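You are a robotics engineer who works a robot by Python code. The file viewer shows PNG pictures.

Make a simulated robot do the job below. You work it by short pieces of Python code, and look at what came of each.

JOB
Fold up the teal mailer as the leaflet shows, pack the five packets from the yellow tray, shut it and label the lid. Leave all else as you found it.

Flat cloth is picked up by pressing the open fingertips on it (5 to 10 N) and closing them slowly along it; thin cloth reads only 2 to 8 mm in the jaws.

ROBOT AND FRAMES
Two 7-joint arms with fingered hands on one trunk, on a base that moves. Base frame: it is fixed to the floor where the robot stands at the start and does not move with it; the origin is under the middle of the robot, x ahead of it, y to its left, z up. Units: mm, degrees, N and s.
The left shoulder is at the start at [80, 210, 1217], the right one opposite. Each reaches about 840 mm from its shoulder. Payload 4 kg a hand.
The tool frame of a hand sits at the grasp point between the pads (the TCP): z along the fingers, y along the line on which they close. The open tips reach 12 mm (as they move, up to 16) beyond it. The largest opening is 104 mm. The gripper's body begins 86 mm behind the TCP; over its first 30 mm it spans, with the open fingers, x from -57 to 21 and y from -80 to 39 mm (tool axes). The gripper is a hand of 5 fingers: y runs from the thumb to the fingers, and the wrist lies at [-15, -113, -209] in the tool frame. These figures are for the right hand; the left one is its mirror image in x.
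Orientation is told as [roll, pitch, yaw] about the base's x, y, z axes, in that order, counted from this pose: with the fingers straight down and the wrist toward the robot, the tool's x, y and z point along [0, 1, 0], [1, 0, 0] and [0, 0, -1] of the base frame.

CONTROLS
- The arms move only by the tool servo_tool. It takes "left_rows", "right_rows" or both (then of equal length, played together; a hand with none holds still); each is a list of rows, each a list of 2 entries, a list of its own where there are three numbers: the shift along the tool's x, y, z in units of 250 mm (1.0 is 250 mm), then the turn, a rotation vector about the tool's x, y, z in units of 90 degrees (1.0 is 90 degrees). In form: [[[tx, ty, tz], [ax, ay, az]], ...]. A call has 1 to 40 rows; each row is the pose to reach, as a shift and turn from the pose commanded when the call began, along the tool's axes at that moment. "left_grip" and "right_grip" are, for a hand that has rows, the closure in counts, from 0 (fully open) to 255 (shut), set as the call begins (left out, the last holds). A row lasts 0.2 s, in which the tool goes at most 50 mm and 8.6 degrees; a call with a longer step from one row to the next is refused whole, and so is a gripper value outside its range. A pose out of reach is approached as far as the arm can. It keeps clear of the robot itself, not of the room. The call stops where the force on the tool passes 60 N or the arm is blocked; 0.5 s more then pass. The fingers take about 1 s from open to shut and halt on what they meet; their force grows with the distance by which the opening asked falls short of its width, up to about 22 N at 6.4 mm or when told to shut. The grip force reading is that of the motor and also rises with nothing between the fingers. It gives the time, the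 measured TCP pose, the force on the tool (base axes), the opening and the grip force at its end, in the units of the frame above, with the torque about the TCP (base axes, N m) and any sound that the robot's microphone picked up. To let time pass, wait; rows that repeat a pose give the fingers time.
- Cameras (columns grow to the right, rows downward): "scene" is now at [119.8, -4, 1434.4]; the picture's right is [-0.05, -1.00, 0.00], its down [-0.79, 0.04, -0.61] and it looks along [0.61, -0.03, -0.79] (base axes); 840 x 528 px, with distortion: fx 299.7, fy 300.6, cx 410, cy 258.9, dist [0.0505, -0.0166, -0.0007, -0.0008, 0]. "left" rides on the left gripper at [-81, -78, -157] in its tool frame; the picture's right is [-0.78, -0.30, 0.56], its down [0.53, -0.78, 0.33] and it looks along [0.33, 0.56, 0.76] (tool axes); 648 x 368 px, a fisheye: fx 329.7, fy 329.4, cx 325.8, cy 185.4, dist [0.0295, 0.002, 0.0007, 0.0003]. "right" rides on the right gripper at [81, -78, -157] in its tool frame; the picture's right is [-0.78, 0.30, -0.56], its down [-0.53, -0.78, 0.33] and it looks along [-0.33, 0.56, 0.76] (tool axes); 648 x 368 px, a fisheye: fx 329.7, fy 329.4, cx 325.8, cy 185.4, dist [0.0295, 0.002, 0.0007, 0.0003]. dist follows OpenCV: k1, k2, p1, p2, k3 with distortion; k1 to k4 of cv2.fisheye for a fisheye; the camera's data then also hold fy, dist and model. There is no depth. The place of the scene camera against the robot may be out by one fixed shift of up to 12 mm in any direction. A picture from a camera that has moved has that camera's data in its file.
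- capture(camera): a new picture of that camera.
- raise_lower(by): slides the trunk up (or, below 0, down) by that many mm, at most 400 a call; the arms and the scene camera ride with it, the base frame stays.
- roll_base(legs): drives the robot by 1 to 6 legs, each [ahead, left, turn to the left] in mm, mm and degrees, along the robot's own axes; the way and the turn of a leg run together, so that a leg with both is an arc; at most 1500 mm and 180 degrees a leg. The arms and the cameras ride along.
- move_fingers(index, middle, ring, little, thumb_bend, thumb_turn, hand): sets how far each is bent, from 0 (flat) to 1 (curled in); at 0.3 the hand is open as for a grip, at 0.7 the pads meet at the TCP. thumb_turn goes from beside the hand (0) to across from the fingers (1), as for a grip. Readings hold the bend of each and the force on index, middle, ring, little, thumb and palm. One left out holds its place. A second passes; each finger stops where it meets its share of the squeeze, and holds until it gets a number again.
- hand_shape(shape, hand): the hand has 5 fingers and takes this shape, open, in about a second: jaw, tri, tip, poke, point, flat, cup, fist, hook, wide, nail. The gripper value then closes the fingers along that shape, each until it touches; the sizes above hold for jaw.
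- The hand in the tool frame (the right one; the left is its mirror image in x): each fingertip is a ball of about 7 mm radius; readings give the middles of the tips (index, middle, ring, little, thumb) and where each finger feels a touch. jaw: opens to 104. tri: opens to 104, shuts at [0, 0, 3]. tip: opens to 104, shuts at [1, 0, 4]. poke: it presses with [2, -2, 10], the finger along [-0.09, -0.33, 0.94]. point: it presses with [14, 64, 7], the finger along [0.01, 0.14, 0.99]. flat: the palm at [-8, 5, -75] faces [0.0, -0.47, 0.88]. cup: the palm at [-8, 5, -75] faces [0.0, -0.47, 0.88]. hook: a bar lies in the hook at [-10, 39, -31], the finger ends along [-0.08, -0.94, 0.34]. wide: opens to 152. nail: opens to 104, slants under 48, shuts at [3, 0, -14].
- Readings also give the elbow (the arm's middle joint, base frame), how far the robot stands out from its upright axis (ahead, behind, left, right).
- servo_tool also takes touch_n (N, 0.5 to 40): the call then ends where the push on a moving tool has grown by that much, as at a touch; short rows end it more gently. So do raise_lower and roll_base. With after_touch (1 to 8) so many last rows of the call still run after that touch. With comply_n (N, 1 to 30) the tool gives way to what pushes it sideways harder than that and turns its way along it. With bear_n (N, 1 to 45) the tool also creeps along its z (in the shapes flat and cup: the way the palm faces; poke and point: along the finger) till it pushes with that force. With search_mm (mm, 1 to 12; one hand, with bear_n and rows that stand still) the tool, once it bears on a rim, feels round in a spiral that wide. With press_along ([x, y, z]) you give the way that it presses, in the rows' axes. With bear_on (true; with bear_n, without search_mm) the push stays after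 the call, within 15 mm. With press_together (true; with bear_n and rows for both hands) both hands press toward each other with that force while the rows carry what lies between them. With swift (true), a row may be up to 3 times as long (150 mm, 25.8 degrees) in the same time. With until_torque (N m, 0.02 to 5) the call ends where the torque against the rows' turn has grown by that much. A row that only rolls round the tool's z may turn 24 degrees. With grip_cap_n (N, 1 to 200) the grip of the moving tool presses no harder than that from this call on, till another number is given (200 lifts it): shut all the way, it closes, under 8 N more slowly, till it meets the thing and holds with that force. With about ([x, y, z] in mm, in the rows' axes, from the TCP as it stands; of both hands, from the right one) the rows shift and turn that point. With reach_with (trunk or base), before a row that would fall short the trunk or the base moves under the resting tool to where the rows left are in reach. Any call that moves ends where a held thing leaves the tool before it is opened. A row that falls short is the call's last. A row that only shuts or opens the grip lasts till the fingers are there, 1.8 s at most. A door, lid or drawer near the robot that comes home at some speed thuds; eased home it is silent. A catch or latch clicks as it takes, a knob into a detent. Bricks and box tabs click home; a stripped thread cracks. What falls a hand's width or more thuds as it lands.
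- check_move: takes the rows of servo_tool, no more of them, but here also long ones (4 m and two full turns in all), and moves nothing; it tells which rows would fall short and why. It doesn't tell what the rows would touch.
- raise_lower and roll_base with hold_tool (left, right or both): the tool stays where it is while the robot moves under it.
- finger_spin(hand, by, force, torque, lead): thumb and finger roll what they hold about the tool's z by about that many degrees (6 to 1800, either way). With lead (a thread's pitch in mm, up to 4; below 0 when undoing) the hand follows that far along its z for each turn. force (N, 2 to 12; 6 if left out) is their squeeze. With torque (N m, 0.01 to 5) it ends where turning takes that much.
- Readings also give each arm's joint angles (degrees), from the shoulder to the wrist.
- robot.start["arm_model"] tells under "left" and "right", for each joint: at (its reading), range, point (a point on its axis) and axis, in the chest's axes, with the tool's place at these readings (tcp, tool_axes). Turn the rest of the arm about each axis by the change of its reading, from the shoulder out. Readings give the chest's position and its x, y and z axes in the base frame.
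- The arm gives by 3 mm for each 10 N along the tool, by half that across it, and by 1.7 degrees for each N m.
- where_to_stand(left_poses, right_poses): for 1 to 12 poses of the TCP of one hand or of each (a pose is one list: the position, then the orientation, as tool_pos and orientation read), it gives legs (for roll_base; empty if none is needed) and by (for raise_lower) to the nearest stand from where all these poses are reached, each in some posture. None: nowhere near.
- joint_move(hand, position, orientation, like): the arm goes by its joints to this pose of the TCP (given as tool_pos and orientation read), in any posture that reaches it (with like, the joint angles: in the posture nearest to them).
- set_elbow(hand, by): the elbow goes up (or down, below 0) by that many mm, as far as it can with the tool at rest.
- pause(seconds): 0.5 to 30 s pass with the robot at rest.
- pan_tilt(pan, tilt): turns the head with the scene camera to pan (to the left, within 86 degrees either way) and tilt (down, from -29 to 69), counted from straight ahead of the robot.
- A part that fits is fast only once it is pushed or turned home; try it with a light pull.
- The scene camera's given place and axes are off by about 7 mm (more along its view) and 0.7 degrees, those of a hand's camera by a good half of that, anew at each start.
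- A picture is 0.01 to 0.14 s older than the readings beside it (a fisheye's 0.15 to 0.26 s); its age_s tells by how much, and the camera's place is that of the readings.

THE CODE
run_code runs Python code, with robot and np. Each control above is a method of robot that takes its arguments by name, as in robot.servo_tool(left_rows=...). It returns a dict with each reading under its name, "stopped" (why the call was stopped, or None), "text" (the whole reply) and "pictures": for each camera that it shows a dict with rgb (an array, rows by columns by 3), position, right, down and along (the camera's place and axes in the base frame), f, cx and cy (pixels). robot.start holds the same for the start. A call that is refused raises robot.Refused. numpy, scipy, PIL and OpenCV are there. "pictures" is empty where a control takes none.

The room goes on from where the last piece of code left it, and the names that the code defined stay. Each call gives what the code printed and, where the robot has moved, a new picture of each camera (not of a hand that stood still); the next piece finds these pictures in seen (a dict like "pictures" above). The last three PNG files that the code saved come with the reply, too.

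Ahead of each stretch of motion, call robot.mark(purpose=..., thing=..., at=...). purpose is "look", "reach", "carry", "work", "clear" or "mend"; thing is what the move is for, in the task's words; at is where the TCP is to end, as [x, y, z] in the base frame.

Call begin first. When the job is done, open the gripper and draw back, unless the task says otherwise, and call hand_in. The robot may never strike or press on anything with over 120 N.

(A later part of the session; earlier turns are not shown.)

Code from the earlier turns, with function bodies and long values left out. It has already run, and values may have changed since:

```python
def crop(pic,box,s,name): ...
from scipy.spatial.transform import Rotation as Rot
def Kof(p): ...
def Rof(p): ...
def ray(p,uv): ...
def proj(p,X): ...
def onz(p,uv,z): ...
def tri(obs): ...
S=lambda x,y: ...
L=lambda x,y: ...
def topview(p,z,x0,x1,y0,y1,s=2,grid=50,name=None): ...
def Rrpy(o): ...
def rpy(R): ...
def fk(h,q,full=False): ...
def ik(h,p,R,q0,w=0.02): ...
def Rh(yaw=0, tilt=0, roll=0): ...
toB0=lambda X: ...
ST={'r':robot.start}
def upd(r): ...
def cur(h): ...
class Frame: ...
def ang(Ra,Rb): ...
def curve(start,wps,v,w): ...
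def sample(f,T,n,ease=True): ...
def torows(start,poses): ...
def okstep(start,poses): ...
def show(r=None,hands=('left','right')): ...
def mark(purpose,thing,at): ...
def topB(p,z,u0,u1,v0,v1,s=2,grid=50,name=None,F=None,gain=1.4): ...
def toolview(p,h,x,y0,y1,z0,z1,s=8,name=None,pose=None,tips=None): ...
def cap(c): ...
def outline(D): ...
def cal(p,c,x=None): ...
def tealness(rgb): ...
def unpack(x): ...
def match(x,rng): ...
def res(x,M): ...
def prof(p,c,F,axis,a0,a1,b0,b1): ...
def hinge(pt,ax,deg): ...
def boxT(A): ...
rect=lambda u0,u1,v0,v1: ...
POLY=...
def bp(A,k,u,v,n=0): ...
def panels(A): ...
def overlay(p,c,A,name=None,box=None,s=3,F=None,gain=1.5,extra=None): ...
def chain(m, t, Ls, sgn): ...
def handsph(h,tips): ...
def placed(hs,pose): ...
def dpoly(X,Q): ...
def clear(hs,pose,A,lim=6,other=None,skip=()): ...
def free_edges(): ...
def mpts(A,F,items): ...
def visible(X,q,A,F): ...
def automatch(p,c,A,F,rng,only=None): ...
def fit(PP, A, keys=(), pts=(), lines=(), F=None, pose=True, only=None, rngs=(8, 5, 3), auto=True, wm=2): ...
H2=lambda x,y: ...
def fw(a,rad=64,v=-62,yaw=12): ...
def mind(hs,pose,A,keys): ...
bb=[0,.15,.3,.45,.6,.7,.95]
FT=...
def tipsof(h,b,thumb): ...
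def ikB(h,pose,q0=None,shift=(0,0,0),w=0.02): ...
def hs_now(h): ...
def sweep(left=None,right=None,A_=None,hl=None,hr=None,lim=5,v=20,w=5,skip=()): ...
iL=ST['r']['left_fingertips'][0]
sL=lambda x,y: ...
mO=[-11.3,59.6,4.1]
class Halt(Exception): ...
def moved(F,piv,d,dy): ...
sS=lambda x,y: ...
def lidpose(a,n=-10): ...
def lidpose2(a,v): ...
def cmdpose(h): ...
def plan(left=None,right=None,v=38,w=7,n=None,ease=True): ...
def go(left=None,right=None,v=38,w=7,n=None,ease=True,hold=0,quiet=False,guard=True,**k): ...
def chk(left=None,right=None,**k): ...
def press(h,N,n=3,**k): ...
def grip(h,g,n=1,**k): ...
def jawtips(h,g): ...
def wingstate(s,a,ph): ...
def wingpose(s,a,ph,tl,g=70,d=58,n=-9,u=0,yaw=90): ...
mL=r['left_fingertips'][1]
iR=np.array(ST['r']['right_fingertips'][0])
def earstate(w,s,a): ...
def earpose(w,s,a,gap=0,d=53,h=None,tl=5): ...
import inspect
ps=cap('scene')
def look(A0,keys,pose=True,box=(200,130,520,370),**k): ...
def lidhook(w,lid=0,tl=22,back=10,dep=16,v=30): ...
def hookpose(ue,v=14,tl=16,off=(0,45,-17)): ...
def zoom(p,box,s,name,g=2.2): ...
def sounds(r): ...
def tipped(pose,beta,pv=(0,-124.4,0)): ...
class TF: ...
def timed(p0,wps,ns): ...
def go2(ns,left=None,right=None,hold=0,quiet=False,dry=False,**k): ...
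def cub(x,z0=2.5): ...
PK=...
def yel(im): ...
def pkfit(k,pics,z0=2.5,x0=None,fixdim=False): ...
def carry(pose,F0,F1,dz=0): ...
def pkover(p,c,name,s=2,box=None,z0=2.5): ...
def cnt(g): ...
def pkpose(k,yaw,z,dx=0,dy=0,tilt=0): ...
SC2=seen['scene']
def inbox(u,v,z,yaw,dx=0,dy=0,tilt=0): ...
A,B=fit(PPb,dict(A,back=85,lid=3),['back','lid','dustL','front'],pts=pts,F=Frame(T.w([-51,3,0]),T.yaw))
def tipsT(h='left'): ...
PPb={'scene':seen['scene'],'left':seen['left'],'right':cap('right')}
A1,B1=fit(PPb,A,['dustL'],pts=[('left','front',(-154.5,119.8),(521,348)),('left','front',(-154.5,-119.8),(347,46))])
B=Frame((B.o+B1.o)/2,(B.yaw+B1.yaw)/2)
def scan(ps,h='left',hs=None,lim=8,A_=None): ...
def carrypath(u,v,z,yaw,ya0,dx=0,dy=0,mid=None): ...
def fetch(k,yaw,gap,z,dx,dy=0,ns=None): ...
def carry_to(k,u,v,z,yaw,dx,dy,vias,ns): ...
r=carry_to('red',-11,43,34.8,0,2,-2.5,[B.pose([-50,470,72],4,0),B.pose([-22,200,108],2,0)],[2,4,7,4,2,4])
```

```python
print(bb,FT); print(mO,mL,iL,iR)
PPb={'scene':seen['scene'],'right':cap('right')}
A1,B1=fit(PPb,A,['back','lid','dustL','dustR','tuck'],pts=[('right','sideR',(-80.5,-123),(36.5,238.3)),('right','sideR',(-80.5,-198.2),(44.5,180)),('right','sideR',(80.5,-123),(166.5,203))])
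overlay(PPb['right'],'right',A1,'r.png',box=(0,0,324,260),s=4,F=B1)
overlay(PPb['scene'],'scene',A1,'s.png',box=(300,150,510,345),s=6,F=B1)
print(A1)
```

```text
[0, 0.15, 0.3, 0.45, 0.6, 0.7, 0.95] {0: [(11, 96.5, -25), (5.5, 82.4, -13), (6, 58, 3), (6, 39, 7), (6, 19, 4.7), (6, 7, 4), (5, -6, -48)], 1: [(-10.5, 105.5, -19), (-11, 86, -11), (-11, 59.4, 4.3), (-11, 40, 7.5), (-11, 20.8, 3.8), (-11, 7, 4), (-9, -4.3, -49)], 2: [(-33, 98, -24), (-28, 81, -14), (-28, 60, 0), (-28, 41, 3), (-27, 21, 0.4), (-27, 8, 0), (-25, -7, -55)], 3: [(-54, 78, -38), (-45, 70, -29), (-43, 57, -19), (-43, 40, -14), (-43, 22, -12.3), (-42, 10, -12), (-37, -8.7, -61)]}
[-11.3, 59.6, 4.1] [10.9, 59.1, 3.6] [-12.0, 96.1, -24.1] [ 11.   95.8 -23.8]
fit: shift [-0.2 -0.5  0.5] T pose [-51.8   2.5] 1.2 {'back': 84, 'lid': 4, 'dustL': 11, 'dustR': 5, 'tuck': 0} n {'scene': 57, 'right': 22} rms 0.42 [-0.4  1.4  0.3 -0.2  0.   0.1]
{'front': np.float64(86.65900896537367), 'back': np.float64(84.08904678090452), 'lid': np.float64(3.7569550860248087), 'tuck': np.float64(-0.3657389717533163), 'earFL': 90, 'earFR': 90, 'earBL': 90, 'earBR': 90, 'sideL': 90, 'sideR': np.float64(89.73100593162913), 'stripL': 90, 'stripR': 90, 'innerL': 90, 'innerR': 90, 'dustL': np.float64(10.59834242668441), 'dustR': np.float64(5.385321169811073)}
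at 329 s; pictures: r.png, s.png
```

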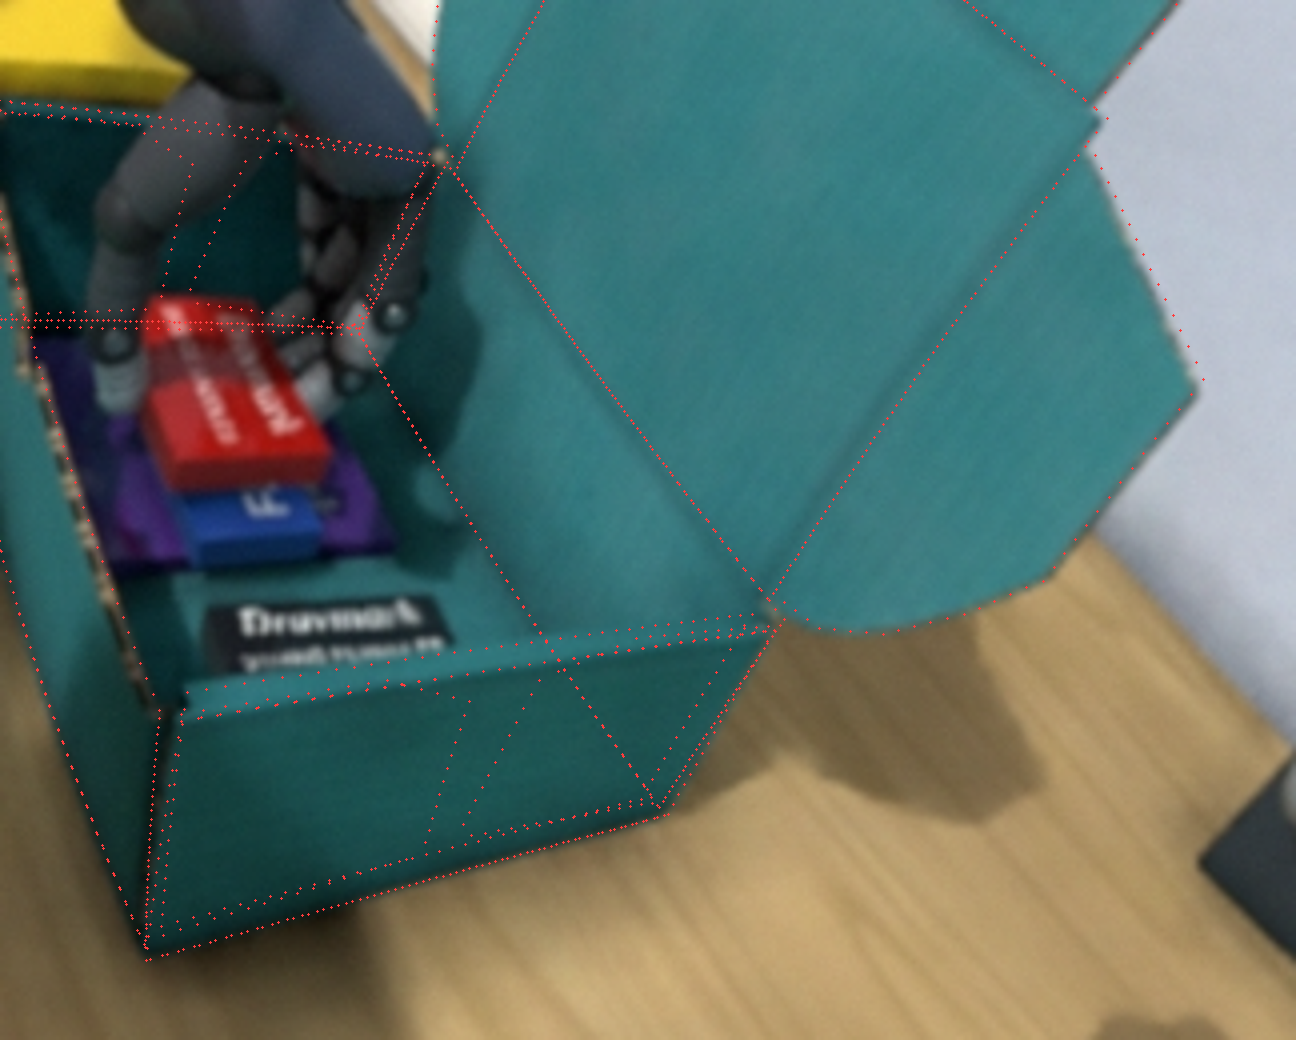

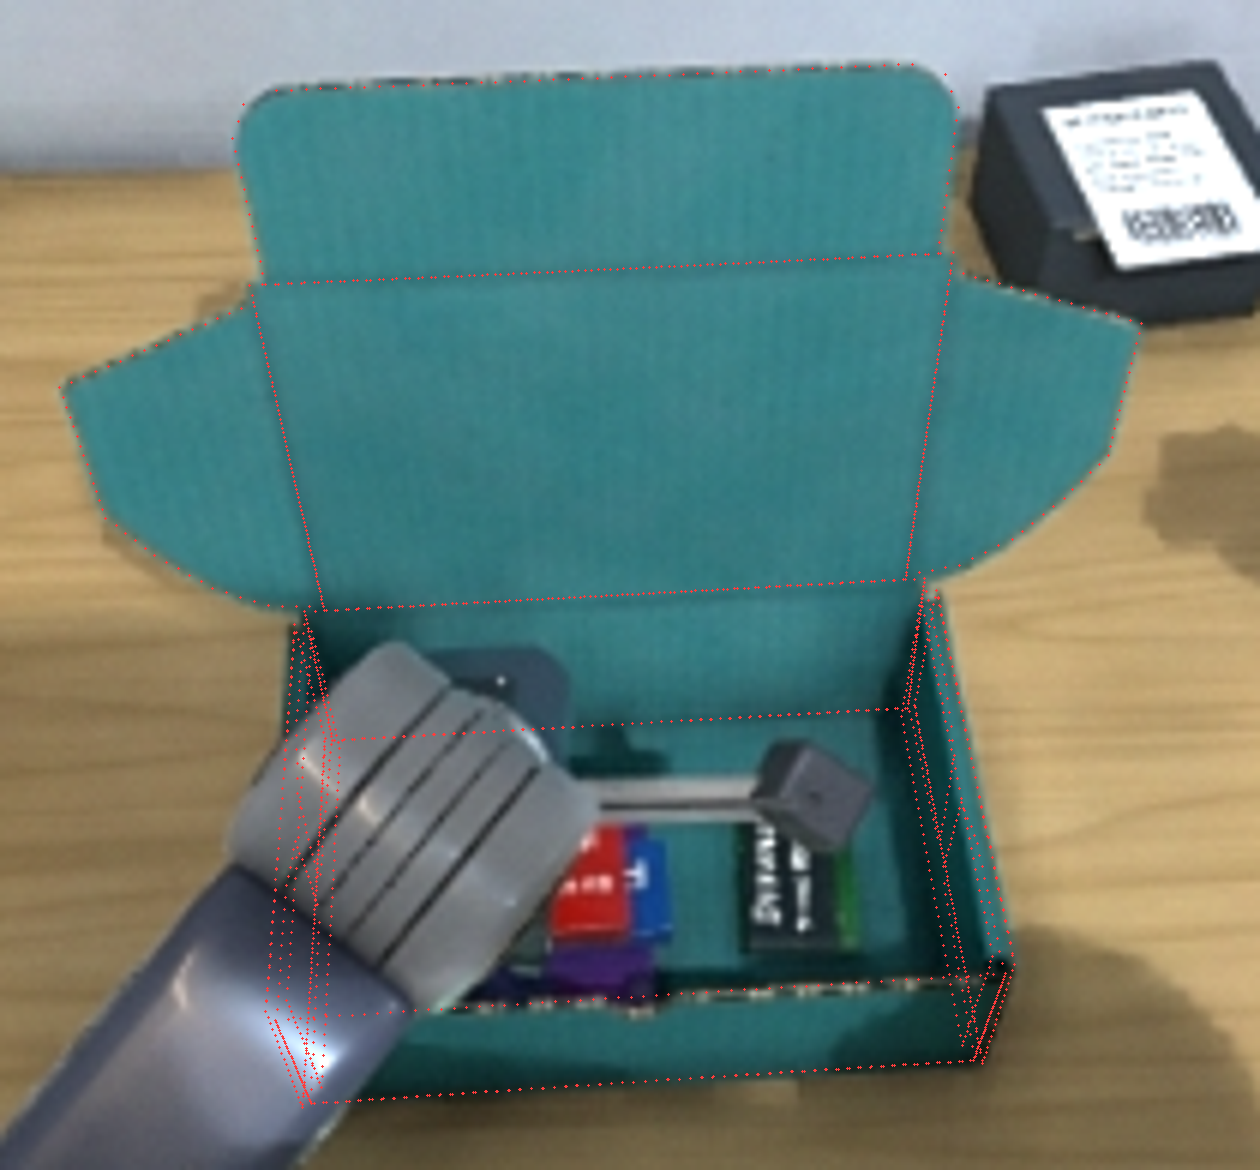

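```python
A,B=A1,B1
aT=np.array([0,.88,.475]); aT/=np.linalg.norm(aT); nT=np.array([0,-aT[2],aT[1]])
def flathand(h): return handsph(h,tipsof(h,0,(40.5,56.2,-47.2)))
HF={h:flathand(h) for h in('left','right')}
def flatpose(h,X,n,a,b=0,side=0,F=None):
    F=F or B; n=np.array(n,float); n/=np.linalg.norm(n); a=np.array(a,float); a-=n*(a@n); a/=np.linalg.norm(a)
    R=np.c_[np.cross(a,n),a,n]@np.c_[np.cross(aT,nT),aT,nT].T
    loc=np.array([(10.5 if h=='left' else -10.5)+side,105.5,-19])-b*aT+7.5*nT
    return F.w(X)-F.R@R@loc,F.R@R
def sidehand(h,X,chi,psi,b):
    sg=1 if h=='left' else -1; c,s=np.cos(np.radians(chi)),np.sin(np.radians(chi)); ah=np.array([c,-sg*s,0]); n=np.array([-s,-sg*c,0])
    return flatpose(h,X,n,ah*np.cos(np.radians(psi))+[0,0,-np.sin(np.radians(psi))],b)
def tophand(h,X,pitch,b,yaw=0,roll=0):
    Rz=Rot.from_euler('z',yaw,degrees=True)*Rot.from_euler('y',pitch,degrees=True)*Rot.from_euler('x',roll,degrees=True)
    return flatpose(h,X,Rz.apply([0,0,-1]),Rz.apply([1,0,0]),b)
def flappose(h,phi,chi,psi,s=135,b=88,gap=0,A_=None):
    S='L' if h=='left' else 'R'; sg=1 if h=='left' else -1
    X=bp(dict(A_ or A,**{'dust'+S:phi}),'dust'+S,154.5+s,sg*177.8,-1.35)
    c,s_=np.cos(np.radians(chi)),np.sin(np.radians(chi))
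    return sidehand(h,X+gap*np.array([s_,sg*c,0]),chi,psi,b)
def qs(h,Ps,q=None):
    for nm,p in Ps:
        q,e=ikB(h,p,q); Rc=np.array(ST['r']['chest axes']).T
        print('  ',nm,np.round(B.l(p[0])),np.round(q),round(float(e),1))
for psi in (20,35):
    print('psi',psi)
    qs('right',[((ph,ch),flappose('right',ph,ch,psi)) for ph,ch in((5,58),(30,42),(60,20),(92,0))])
    q=None
    qs('right',[((g,p),sidehand('right',bp(dict(A,lid=6+g),'lid',154.5+105,-113.5),0,p,12)) for g,p in((0,psi),(28,psi-18),(55,psi-36))],np.array([10,20,20,110,90,-60,-60.]))
edge=bp(A,'tuck',378,-30); print(edge)
qs('left',[('top',tophand('left',edge,0,40)),('t45',tophand('left',bp(dict(A,tuck=45),'tuck',378,-30),0,40)),('t92',tophand('left',bp(dict(A,tuck=92),'tuck',378,-30),-5,40))])
qs('left',[((ph,ch),flappose('left',ph,ch,35)) for ph,ch in((10,4),(92,0))],np.array([10,20,20,110,90,-60,-60.]))
qs('left',[((g,y),tophand('left',bp(dict(A,lid=6+g),'lid',154.5+60,20,-1.35),0,10,y,r_)) for g,y,r_ in((45,-75,0),(65,-75,0),(90,-75,0))],np.array([14,29,9,76,46,-102,-82.]))
qs('right',[(x,tophand('right',x,p,0)) for x,p in(([-70,-20,190],15),([-82,-20,85],15))])
```

```text
psi 20
   (5, 58) [  41. -140.  220.] [  11.   47.   18.   60.   63. -115.   17.] 0.0
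   (30, 42) [  26. -121.  221.] [   5.   33.   22.   84.   64. -105.   30.] 0.0
   (60, 20) [ 23. -88. 222.] [ -4.  15.  21. 107.  56. -81.  46.] 0.0
   (92, 0) [ 34. -52. 222.] [-17.   5.  13. 118.  26. -56.  75.] 0.0
   (0, 20) [ 23. -54. 216.] [ -9.   1.   5. 120.  27. -54.  75.] 0.0
   (28, 2) [-34. -54. 182.] [-45. -25.  27. 117.  46.  -7.  56.] 0.1
   (55, -16) [-71. -54. 126.] [-63. -32.  26.  97.  29.  38.  70.] 0.0
psi 35
   (5, 58) [  42. -138.  217.] [  16.   50.    3.   61.   62. -115.   27.] 0.0
   (30, 42) [  28. -119.  218.] [  14.   38.    6.   84.   59. -108.   43.] 0.0
   (60, 20) [ 25. -87. 219.] [  7.  23.   6. 107.  47. -93.  62.] 0.0
   (92, 0) [ 36. -52. 220.] [ -4.  16.   0. 117.  22. -78.  87.] 0.0
   (0, 35) [ 34. -54. 231.] [-22.  18.  20. 118.  20. -83.  83.] 0.0
   (28, 17) [-28. -54. 200.] [-23. -14.  15. 126.  29. -41.  74.] 0.0
   (55, -1) [-71. -54. 145.] [-46. -34.  20. 112.  21.  11.  79.] 0.0
[ 95.9 -30.  299.4]
   top [ 52. -40. 240.] [ -8.  47. -50. 101. -19. -95.  52.] 0.0
   t45 [  3. -40. 222.] [  -9.   41.  -54.  108.  -25. -100.   54.] 0.0
   t92 [-14. -41. 169.] [ -3.  29. -65. 107. -39. -90.  61.] 0.0
   (10, 4) [ 87. 117. 218.] [-12.  26.  24. 105.  28. -84.  69.] 0.0
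   (92, 0) [ 36.  52. 220.] [-24.  16.  18. 118.  16. -78.  87.] 0.0
   (45, -75) [16. 89. 60.] [  3.  22.  10.  80.  62. -92. -78.] 0.0
   (65, -75) [ 4. 89. 43.] [  3.  18.  10.  81.  62. -91. -81.] 0.0
   (90, -75) [-2. 89. 18.] [  3.  16.  10.  79.  62. -89. -85.] 0.0
   [-70, -20, 190] [-166.   -9.  154.] [ -35.    5.  -33.  133.  -45. -107.   41.] 0.0
   [-82, -20, 85] [-178.  -10.   49.] [-37. -16. -27. 123. -50. -81.  57.] 0.0
at 329 s; pictures: none, as the robot has not moved
```

```python
def chk2(ns,left=None,right=None):
    ps={h:timed(cmdpose(h),x,ns) for h,x in (('left',left),('right',right)) if x is not None}
    t=robot.check_move(**{h+'_rows':torows(cmdpose(h),x) for h,x in ps.items()})['text']; print(np.cumsum(ns),t.split('\n')[0][:900])
def sq(h,g,psi,s=105,inw=0,b=12,F=None):
    sg=1 if h=='left' else -1
    return sidehand(h,bp(dict(A,lid=A['lid']+g),'lid',154.5+s,sg*(113.5-inw)),0,psi,b)
psi=38
edge=bp(A,'tuck',378,-25)
Lout=B.pose([-50,25,172],0,18)
Ltop=tophand('left',edge,0,40)
Lt=[tophand('left',bp(dict(A,tuck=t),'tuck',378,-25),p,40) for t,p in((45,0),(92,-5))]
Rf=[flappose('right',ph,ch,psi) for ph,ch in((5,48),(30,38),(60,20),(92,0))]
Rpre=flappose('right',5,48,psi,b=-5,gap=15)
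Lf=[flappose('left',ph,ch,psi) for ph,ch in((10,4),(92,0))]
L=[Lout,Ltop,Ltop,Ltop,Ltop,Ltop,Lt[1],B.pose([-10,90,250],-10,20),Lf[0],Lf[1],sq('left',25,25),sq('left',52,10)]
R=[cur('right'),Rpre,Rf[0],Rf[1],Rf[2],Rf[3],Rf[3],Rf[3],Rf[3],Rf[3],sq('right',25,25),sq('right',52,10)]
chk2([3,4,2,2,2,2,3,3,4,3,3,3],left=L,right=R)
for i,(l,r_) in enumerate(zip(L,R)):
    print(i,clear(HF['left'],l,A,lim=-99,other=(HF['right'],r_)))
for (ph,ch),p in zip(((5,48),(30,38),(60,20),(92,0)),Rf): print(ph,clear(HF['right'],p,dict(A,dustR=ph),lim=3))
print(clear(HF['left'],Ltop,A,lim=5),clear(HF['left'],Lt[1],dict(A,tuck=92),lim=5))
for g,p in((0,38),(25,25),(52,10)): print(g,clear(HF['right'],sq('right',g,p),dict(A,lid=A['lid']+g,dustR=90,dustL=90,tuck=33),lim=6))
```

```text
[ 3  7  9 11 13 15 18 21 25 28 31 34] every row is in reach
0 {'other:cam-cam': 190}
1 {'other:thumb3-thumb3': 119}
2 {'other:thumb3-thumb2': 98}
3 {'other:thumb3-thumb2': 90}
4 {'other:cam-flange': 62}
5 {'other:cam-wrist': -14}
6 {'other:cam-wrist': 20}
7 {'other:cam-wrist': 135}
8 {'other:flange-thumb1': 271}
9 {'other:flange-flange': 197}
10 {'other:flange-flange': 201}
11 {'other:flange-flange': 201}
5 {'dustR:middle1': 1, 'dustR:palm': -4, 'dustR:ring1': 1}
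30 {'dustR:middle1': 1, 'dustR:palm': -4, 'dustR:ring1': 2}
60 {'dustR:middle1': 0, 'dustR:palm': -5, 'dustR:ring1': 1}
92 {'lid:index3': 1, 'lid:middle3': -2, 'lid:index2': 2, 'lid:middle2': 2, 'dustR:ring2': 0, 'dustR:middle1': -3, 'dustR:middle2': -2, 'dustR:middle3': -2, 'dustR:index2': 1, 'dustR:index1': 1, 'dustR:palm': -6, 'dustR:ring3': 0, 'dustR:ring1': 0, 'dustR:index3': 1}
{'tuck:ring2': 0, 'tuck:little3': 4, 'tuck:middle1': -1, 'tuck:middle2': -2, 'tuck:index2': 3, 'tuck:ring1': 4} {'tuck:ring2': 0, 'tuck:little3': 4, 'tuck:middle1': -1, 'tuck:middle2': -2, 'tuck:middle3': 1, 'tuck:index2': 2, 'tuck:ring3': 1, 'tuck:ring1': 4, 'tuck:index3': 3}
0 {'lid:index3': 3, 'lid:middle3': 0, 'lid:index2': 3, 'lid:middle2': 1, 'dustR:ring2': 1, 'dustR:little3': 4, 'dustR:middle1': -1, 'dustR:middle2': 0, 'dustR:middle3': 0, 'dustR:index2': 3, 'dustR:index1': 3, 'dustR:palm': -1, 'dustR:ring3': 1, 'dustR:ring1': 0, 'dustR:index3': 3, 'dustR:little1': 5, 'dustR:little2': 5}
25 {'lid:index3': 4, 'lid:middle3': 0, 'lid:index2': 3, 'lid:middle2': 1, 'tuck:thumb2': 4, 'dustR:ring2': 1, 'dustR:little3': 4, 'dustR:middle1': -1, 'dustR:middle2': 0, 'dustR:middle3': 0, 'dustR:index2': 3, 'dustR:index1': 3, 'dustR:ring3': 1, 'dustR:ring1': 0, 'dustR:index3': 4, 'dustR:little1': 5, 'dustR:little2': 5}
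52 {'lid:index2': 4, 'lid:middle3': 0, 'lid:index1': 3, 'lid:middle2': 0, 'tuck:thumb2': 5, 'tuck:index1': 6, 'tuck:thumb1': 2, 'tuck:palm': 1, 'dustR:ring2': 1, 'dustR:little3': 4, 'dustR:middle1': -1, 'dustR:middle2': 0, 'dustR:middle3': 0, 'dustR:index2': 4, 'dustR:index1': 3, 'dustR:ring3': 1, 'dustR:ring1': 0, 'dustR:little1': 6, 'dustR:little2': 5}
at 329 s; pictures: scene
```

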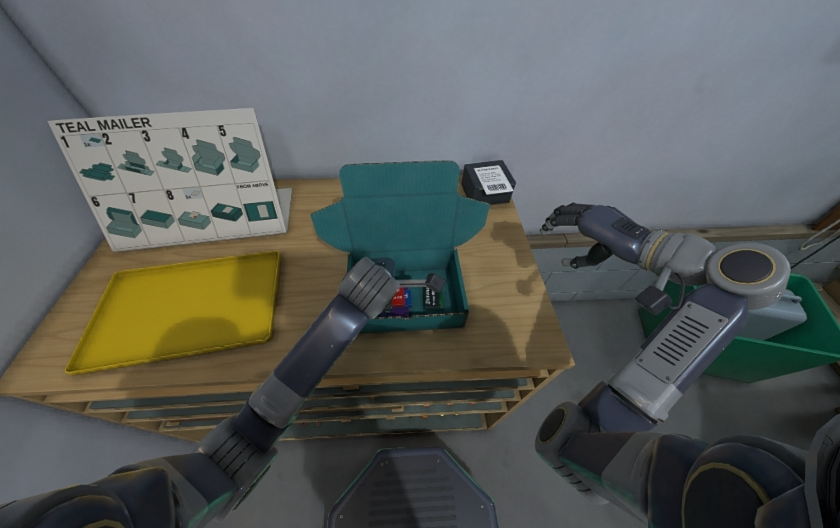

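```python
p0,R0_=cur('left')
go2([1],left=[(p0+[0,0,-2.6],R0_)],quiet=True)
p0,R0_=cur('left')
Lout=B.pose([-48,40,178],-16,18)
W=[(p0,R0_),(p0+[0,0,50],R0_),Lout]
ps_=go2([2,2,4],left=W,dry=True); print(scan(ps_,hs=handsph('left',jawtips('left',70))))
print(clear(HF['left'],Lout,A,lim=25),clear(HF['right'],cur('right'),A,lim=25))
mark('clear','red packet',Lout[0])
go2([2,2,4],left=W,left_grip=cnt(72),grip_cap_n=200)
mark('reach','tuck flap of the lid',Ltop[0])
upd(robot.hand_shape(shape='flat',hand='left')); upd(robot.hand_shape(shape='flat',hand='right')); show()
print(ST['r']['left_fingertips'],ST['r']['right_fingertips'])
```

```text
{'other': (217, 3)}
{} {}
t 332.3 stopped: None
left B [-49.6  40.8 179.7] rpyB [  0.3 -18.2 -16.1] F [ 0.1 -0.3  0.1] gap 72.3 ff [0.0, 0.0, 0.1, 0.0, 0.0, 0.0]
   idx [-11.3  22.5 189. ] mid [ -5.9  39.9 189.7] thumb [-89.2  52.2 163.3] q [ 20.  21. -58. 129.  -7. -90.  27.]
t 334.1 stopped: None
left B [-49.5  41.  179.6] rpyB [  0.2 -18.3 -16. ] F [ 0.  -0.9 -0.5] gap 0.0 ff [0.1, 0.1, 0.0, 0.0, 0.0, 0.1]
   idx [ 27.4   6.5 232.4] mid [ 44.2  25.  232.5] thumb [-22.8  -9.5 241.6] q [ 19.  21. -58. 129.  -7. -90.  27.]
right B [  -3.5 -288.6  173.7] rpyB [  0.2 -29.7  30.6] F [0.1 0.1 0.3] gap 0.1 ff [0.0, 0.0, 0.1, 0.1, 0.0, 0.0]
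   idx [  53.  -241.9  239.6] mid [  70.7 -257.   235.5] thumb [  -6.8 -235.8  241.2] q [ 23.  20.  22. 107.  57. -96. -53.]
[[-11.9, 95.8, -24.0], [10.5, 106.3, -20.5], [32.5, 93.6, -20.0], [55.2, 73.7, -33.9], [-41.0, 57.1, -46.6]] [[11.5, 95.6, -21.3], [-10.6, 100.1, -14.1], [-32.2, 91.4, -17.6], [-54.1, 72.5, -33.2], [47.3, 54.4, -46.5]]
at 334 s; pictures: scene, right, left
```

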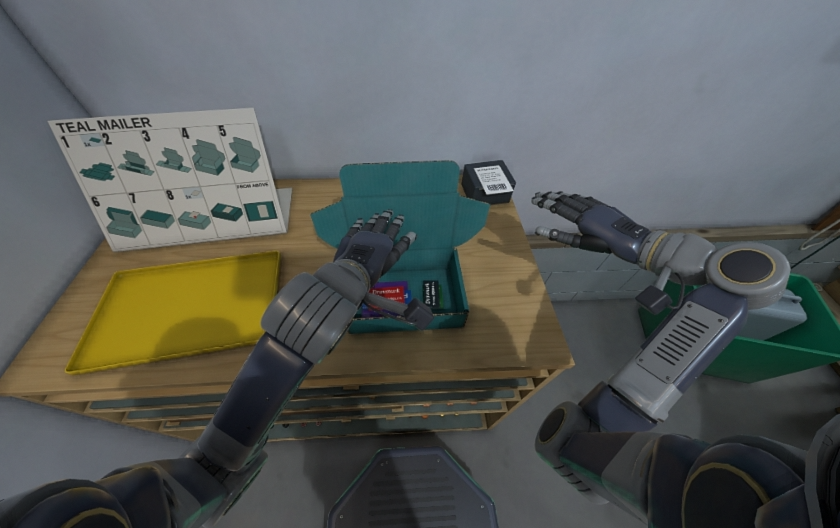

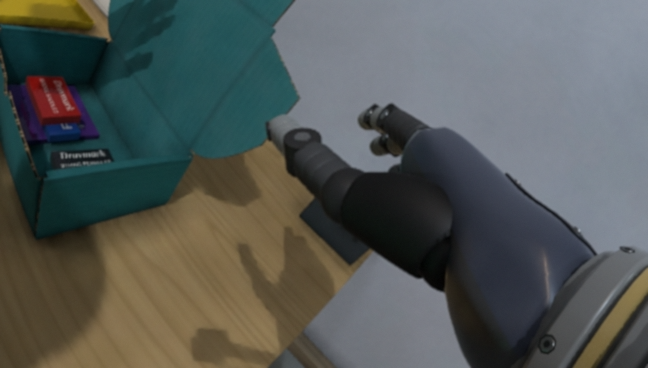

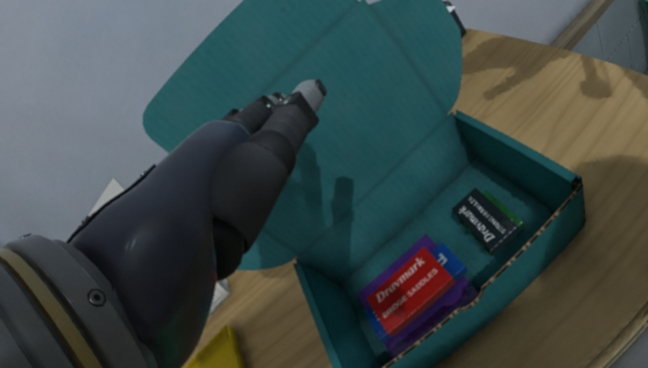

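```python
import inspect
from PIL import Image
PP={c:cap(c) for c in ('scene','left','right')}
for c in PP: Image.fromarray(PP[c]['rgb']).resize((PP[c]['rgb'].shape[1]*2,PP[c]['rgb'].shape[0]*2),Image.LANCZOS).save('now_%s.png'%c)
show()
```

```text
t 334.1 stopped: None
left B [-49.5  41.  179.6] rpyB [  0.2 -18.3 -16. ] F [ 0.  -0.9 -0.5] gap 0.0 ff [0.1, 0.1, 0.0, 0.0, 0.0, 0.1]
   idx [ 27.4   6.5 232.4] mid [ 44.2  25.  232.5] thumb [-22.8  -9.5 241.6] q [ 19.  21. -58. 129.  -7. -90.  27.]
right B [  -3.5 -288.6  173.7] rpyB [  0.2 -29.7  30.6] F [0.1 0.1 0.3] gap 0.1 ff [0.0, 0.0, 0.1, 0.1, 0.0, 0.0]
   idx [  53.  -241.9  239.6] mid [  70.7 -257.   235.5] thumb [  -6.8 -235.8  241.2] q [ 23.  20.  22. 107.  57. -96. -53.]
at 334 s; pictures: now_scene.png, now_left.png, now_right.png
```

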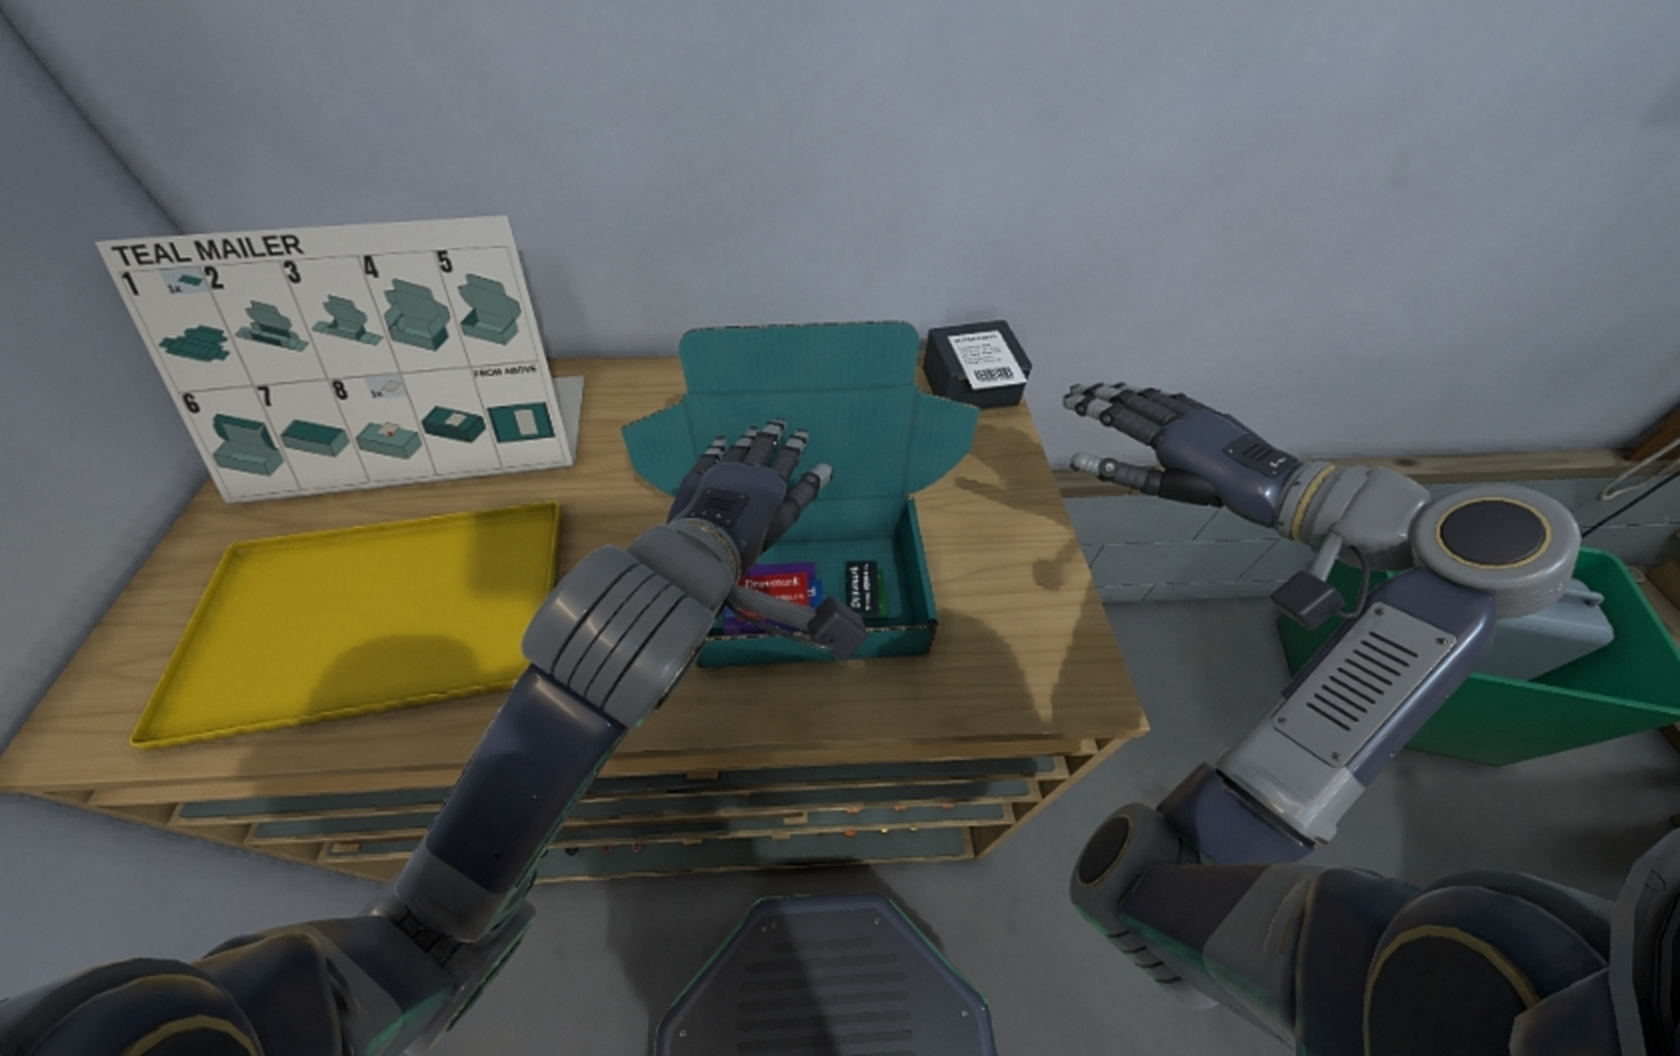

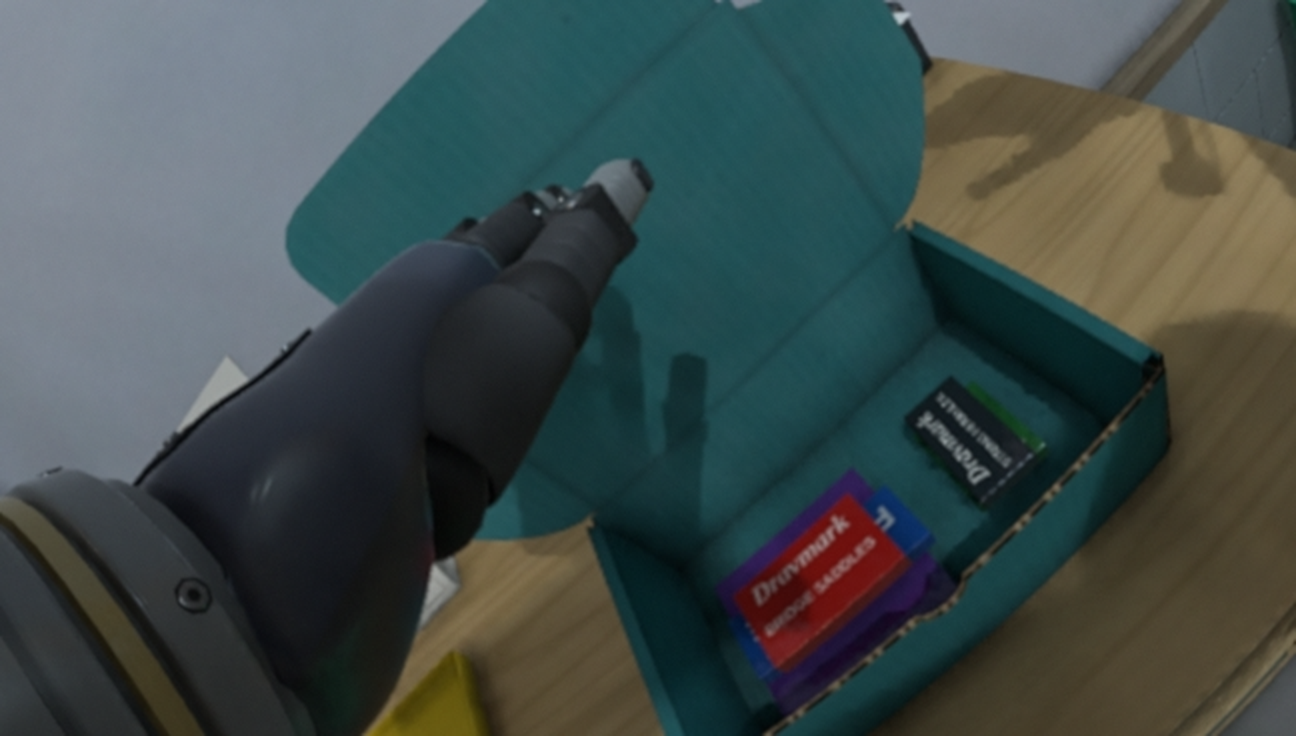

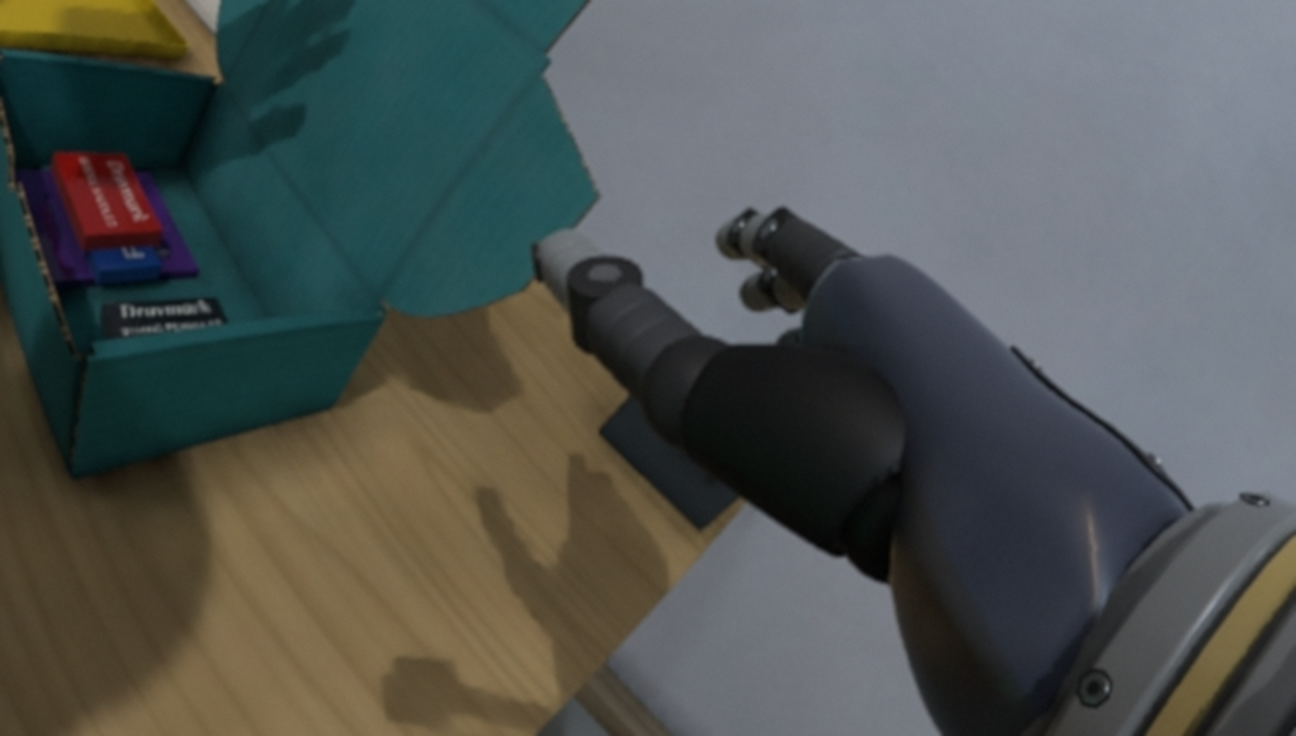

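```python
A1,B1,PP=look(A,['lid','tuck','dustL','dustR'],box=(280,130,540,350))
Cc=bp(A,'lid',310,-15); E=bp(A,'tuck',378,-15); print('crease',Cc,'edge',E, POLY['tuck'], POLY['lid'])
print(aT,nT)
YL=-28
def tuckpose(tau,pitch,b=92,du=0,dz=0,v=-12):
    X=bp(dict(A,tuck=tau),'tuck',378,v)+[du,0,dz]; return tophand('left',X,pitch,b,YL)
pre=tuckpose(0,0,dz=14)
qs('left',[('pre',pre)]+[('t%d'%t,tuckpose(t,p)) for t,p in((0,0),(30,-8),(60,-14),(80,-8),(92,2))])
```

```text
fit: shift [-3.6  0.2 -0.3] T pose [-55.4   2.7] 0.9 {'lid': 2, 'tuck': 4, 'dustL': 11, 'dustR': 3} n {'scene': 51, 'right': 14, 'left': 27} rms 0.26 []
crease [ 92.9 -15.  231.5] edge [ 95.9 -15.  299.4] [(310, -107.3), (363, -107.3), (374, -102), (378, -92), (378, 92), (374, 102), (363, 107.3), (310, 107.3)] [(154.5, -112.2), (310, -112.2), (310, 112.2), (154.5, 112.2)]
[0.  0.9 0.5] [ 0.  -0.5  0.9]
   pre [ 98. -25. 254.] [ 10.  47. -45. 100.  16. -69.  21.] 0.0
   t0 [ 98. -25. 240.] [ 11.  45. -45. 100.  15. -67.  21.] 0.0
   t30 [ 71. -29. 234.] [ 13.  34. -48. 108.   5. -58.  22.] 0.0
   t60 [ 50. -32. 212.] [ 16.  21. -51. 111.  -4. -46.  20.] 0.0
   t80 [ 36. -29. 188.] [ 16.  20. -52. 112.  -2. -52.  18.] 0.0
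   t92 [ 25. -24. 172.] [ 14.  25. -51. 111.   3. -65.  19.] 0.0
at 334 s; pictures: s.png, r.png, l.png
```

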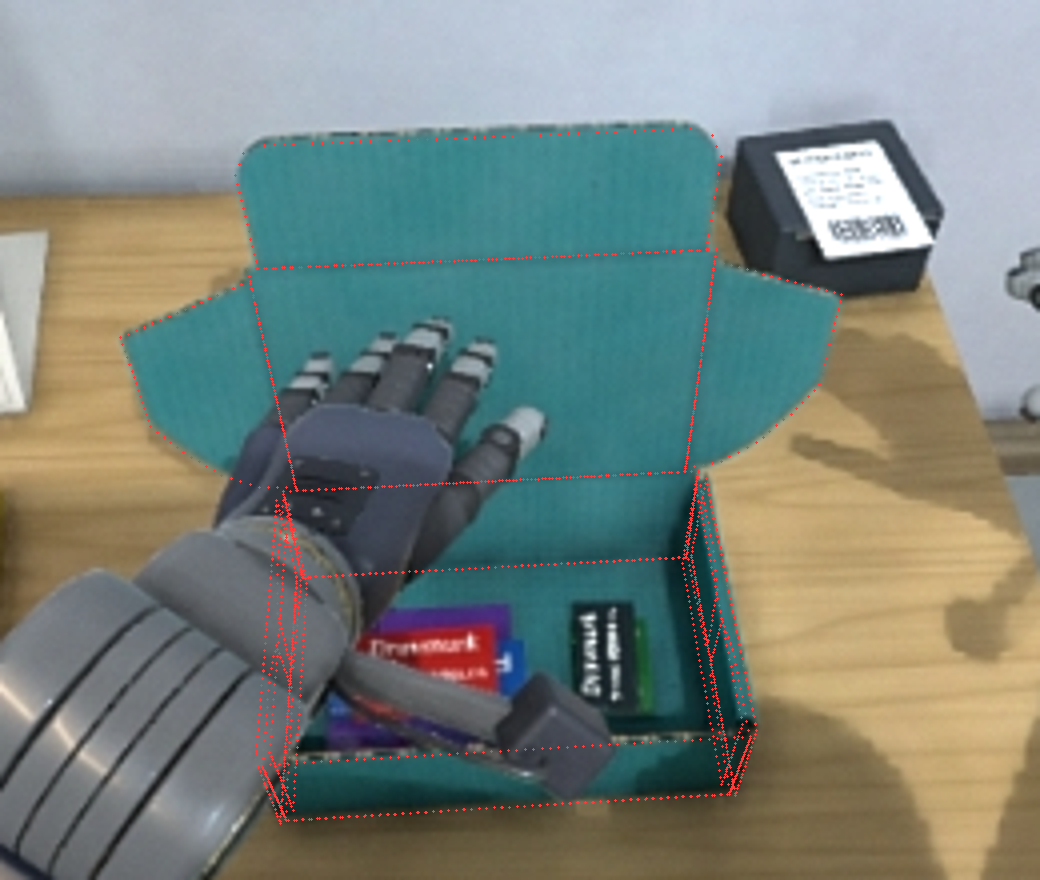

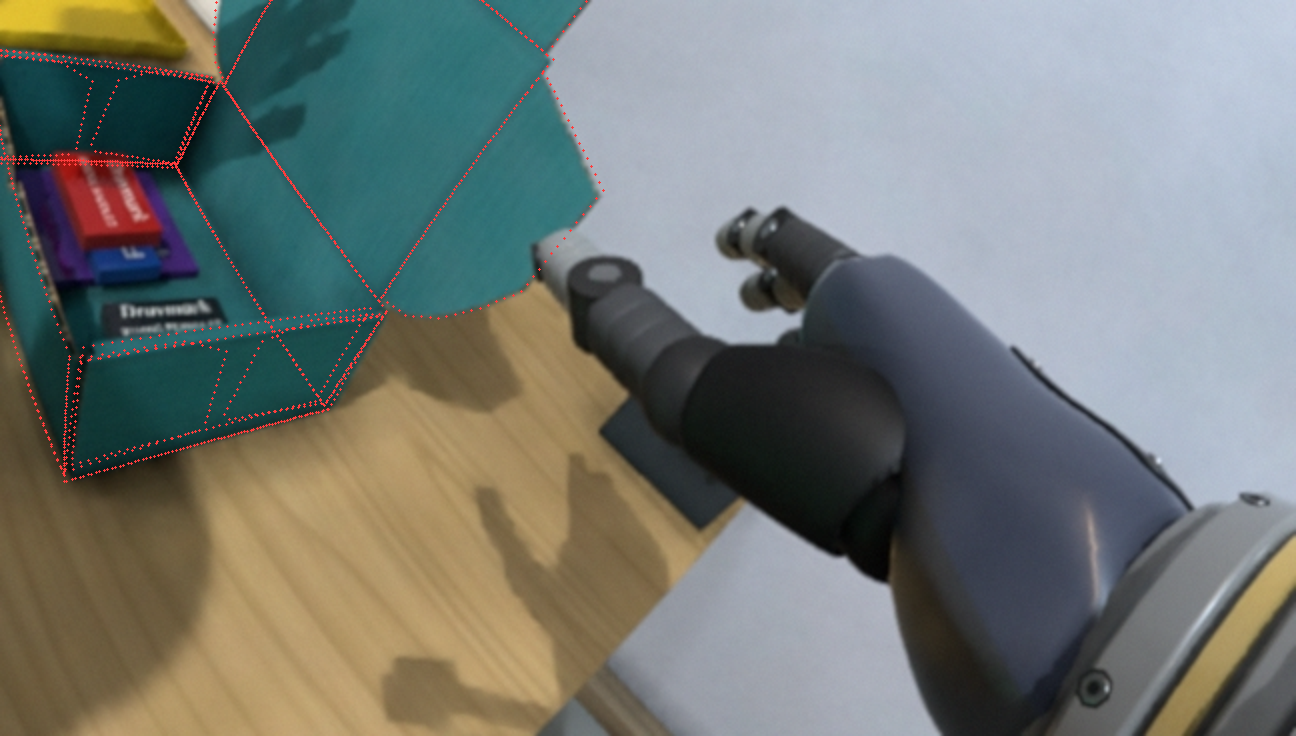

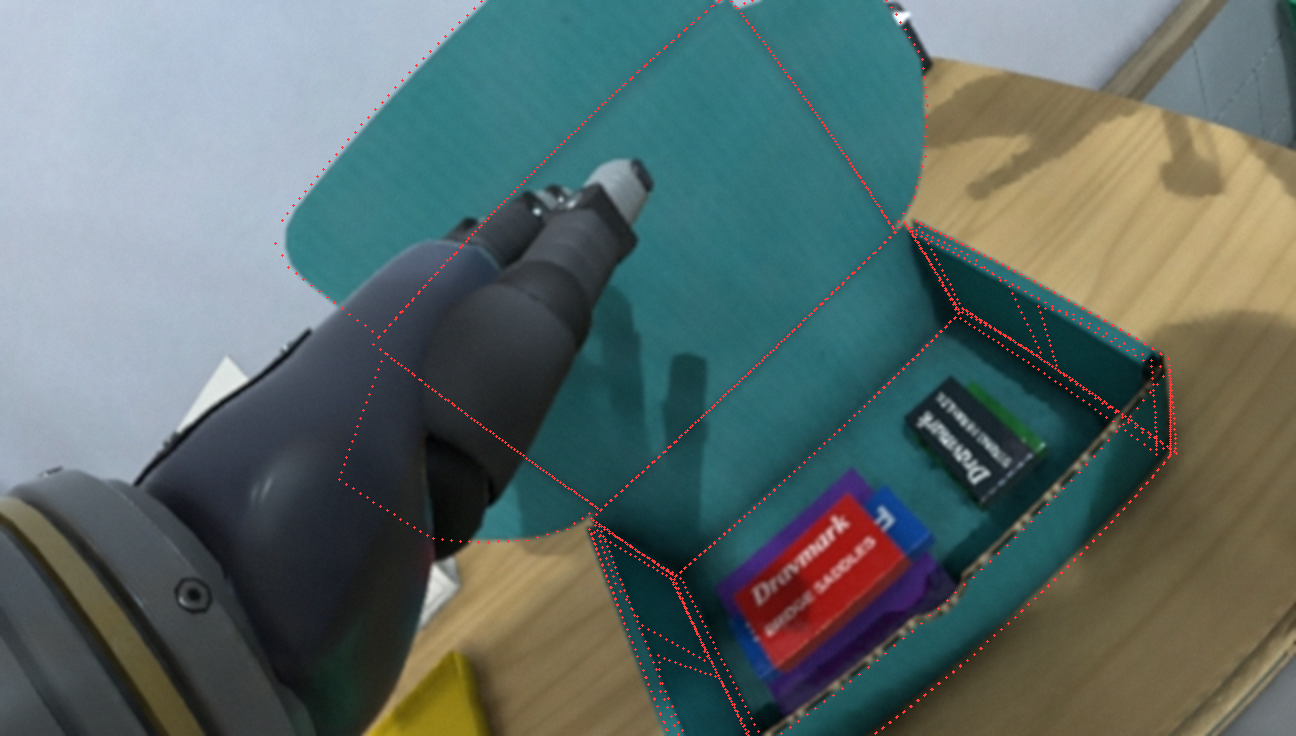

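```python
Rpre=flappose('right',5,48,38,b=-5,gap=15)
Rf=[flappose('right',ph,ch,38) for ph,ch in((5,48),(30,38),(60,20),(92,0))]
print('R now',B.l(cur('right')[0]),rpy(B.R.T@cur('right')[1]))
for p in [Rpre]+Rf: print(B.l(p[0]),rpy(B.R.T@p[1]),'midtip',B.l(p[0]+p[1]@[-10.5,105.5,-19]))
Lw=[tuckpose(0,-2,du=-112,dz=12),tuckpose(0,-1,du=-50,dz=20),tuckpose(0,0,dz=14)]
ps=go2([4,3,3],left=Lw,right=[flappose('right',5,48,38,b=-15,gap=30),flappose('right',5,48,38,b=-8,gap=19),Rpre],dry=True)
print(scan(ps,'left',HF['left'],lim=16)); print(scan(ps,'right',HF['right'],lim=16))
for t,p in((0,0),(30,-8),(60,-14),(80,-8),(92,2)):
    print(t,clear(HF['left'],tuckpose(t,p),dict(A,tuck=t),lim=3,other=(HF['right'],Rpre)))
for ph,p in zip((5,30,60,92),Rf):
    print('R',ph,clear(HF['right'],p,dict(A,tuck=92,dustR=ph),lim=6,other=(HF['left'],tuckpose(92,2))))
```

```text
R now [  -3.5 -288.6  173.7] [  0.2 -29.7  30.6]
[  12.3 -195.2  274.1] [69.6 32.8 13.6] midtip [ 101.8 -195.7  214.2]
[  50.2 -130.7  216.9] [69.6 32.8 13.6] midtip [ 139.7 -131.2  157. ]
[  31.7 -116.9  217.9] [69.6 32.8  3.6] midtip [ 119.8 -132.9  158. ]
[ 24.9 -87.1 218.8] [ 69.6  32.8 -14.4] midtip [ 103.7 -129.5  158.9]
[ 36.3 -51.9 219.2] [ 69.6  32.8 -34.4] midtip [  95.9 -118.8  159.3]
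Traceback (most recent call last):
  File "code144", line 6, in <module>
    ps=go2([4,3,3],left=Lw,right=[flappose('right',5,48,38,b=-15,gap=30),flappose('right',5,48,38,b=-8,gap=19),Rpre],dry=True)
  File "code101", line 11, in go2
    for h in ps: assert okstep(cmdpose(h),ps[h]),'step too long '+h
                        ~~~~~~^^^^^^^^^^^^^^^^^^
AssertionError: step too long right
at 334 s; pictures: none, as the robot has not moved
```

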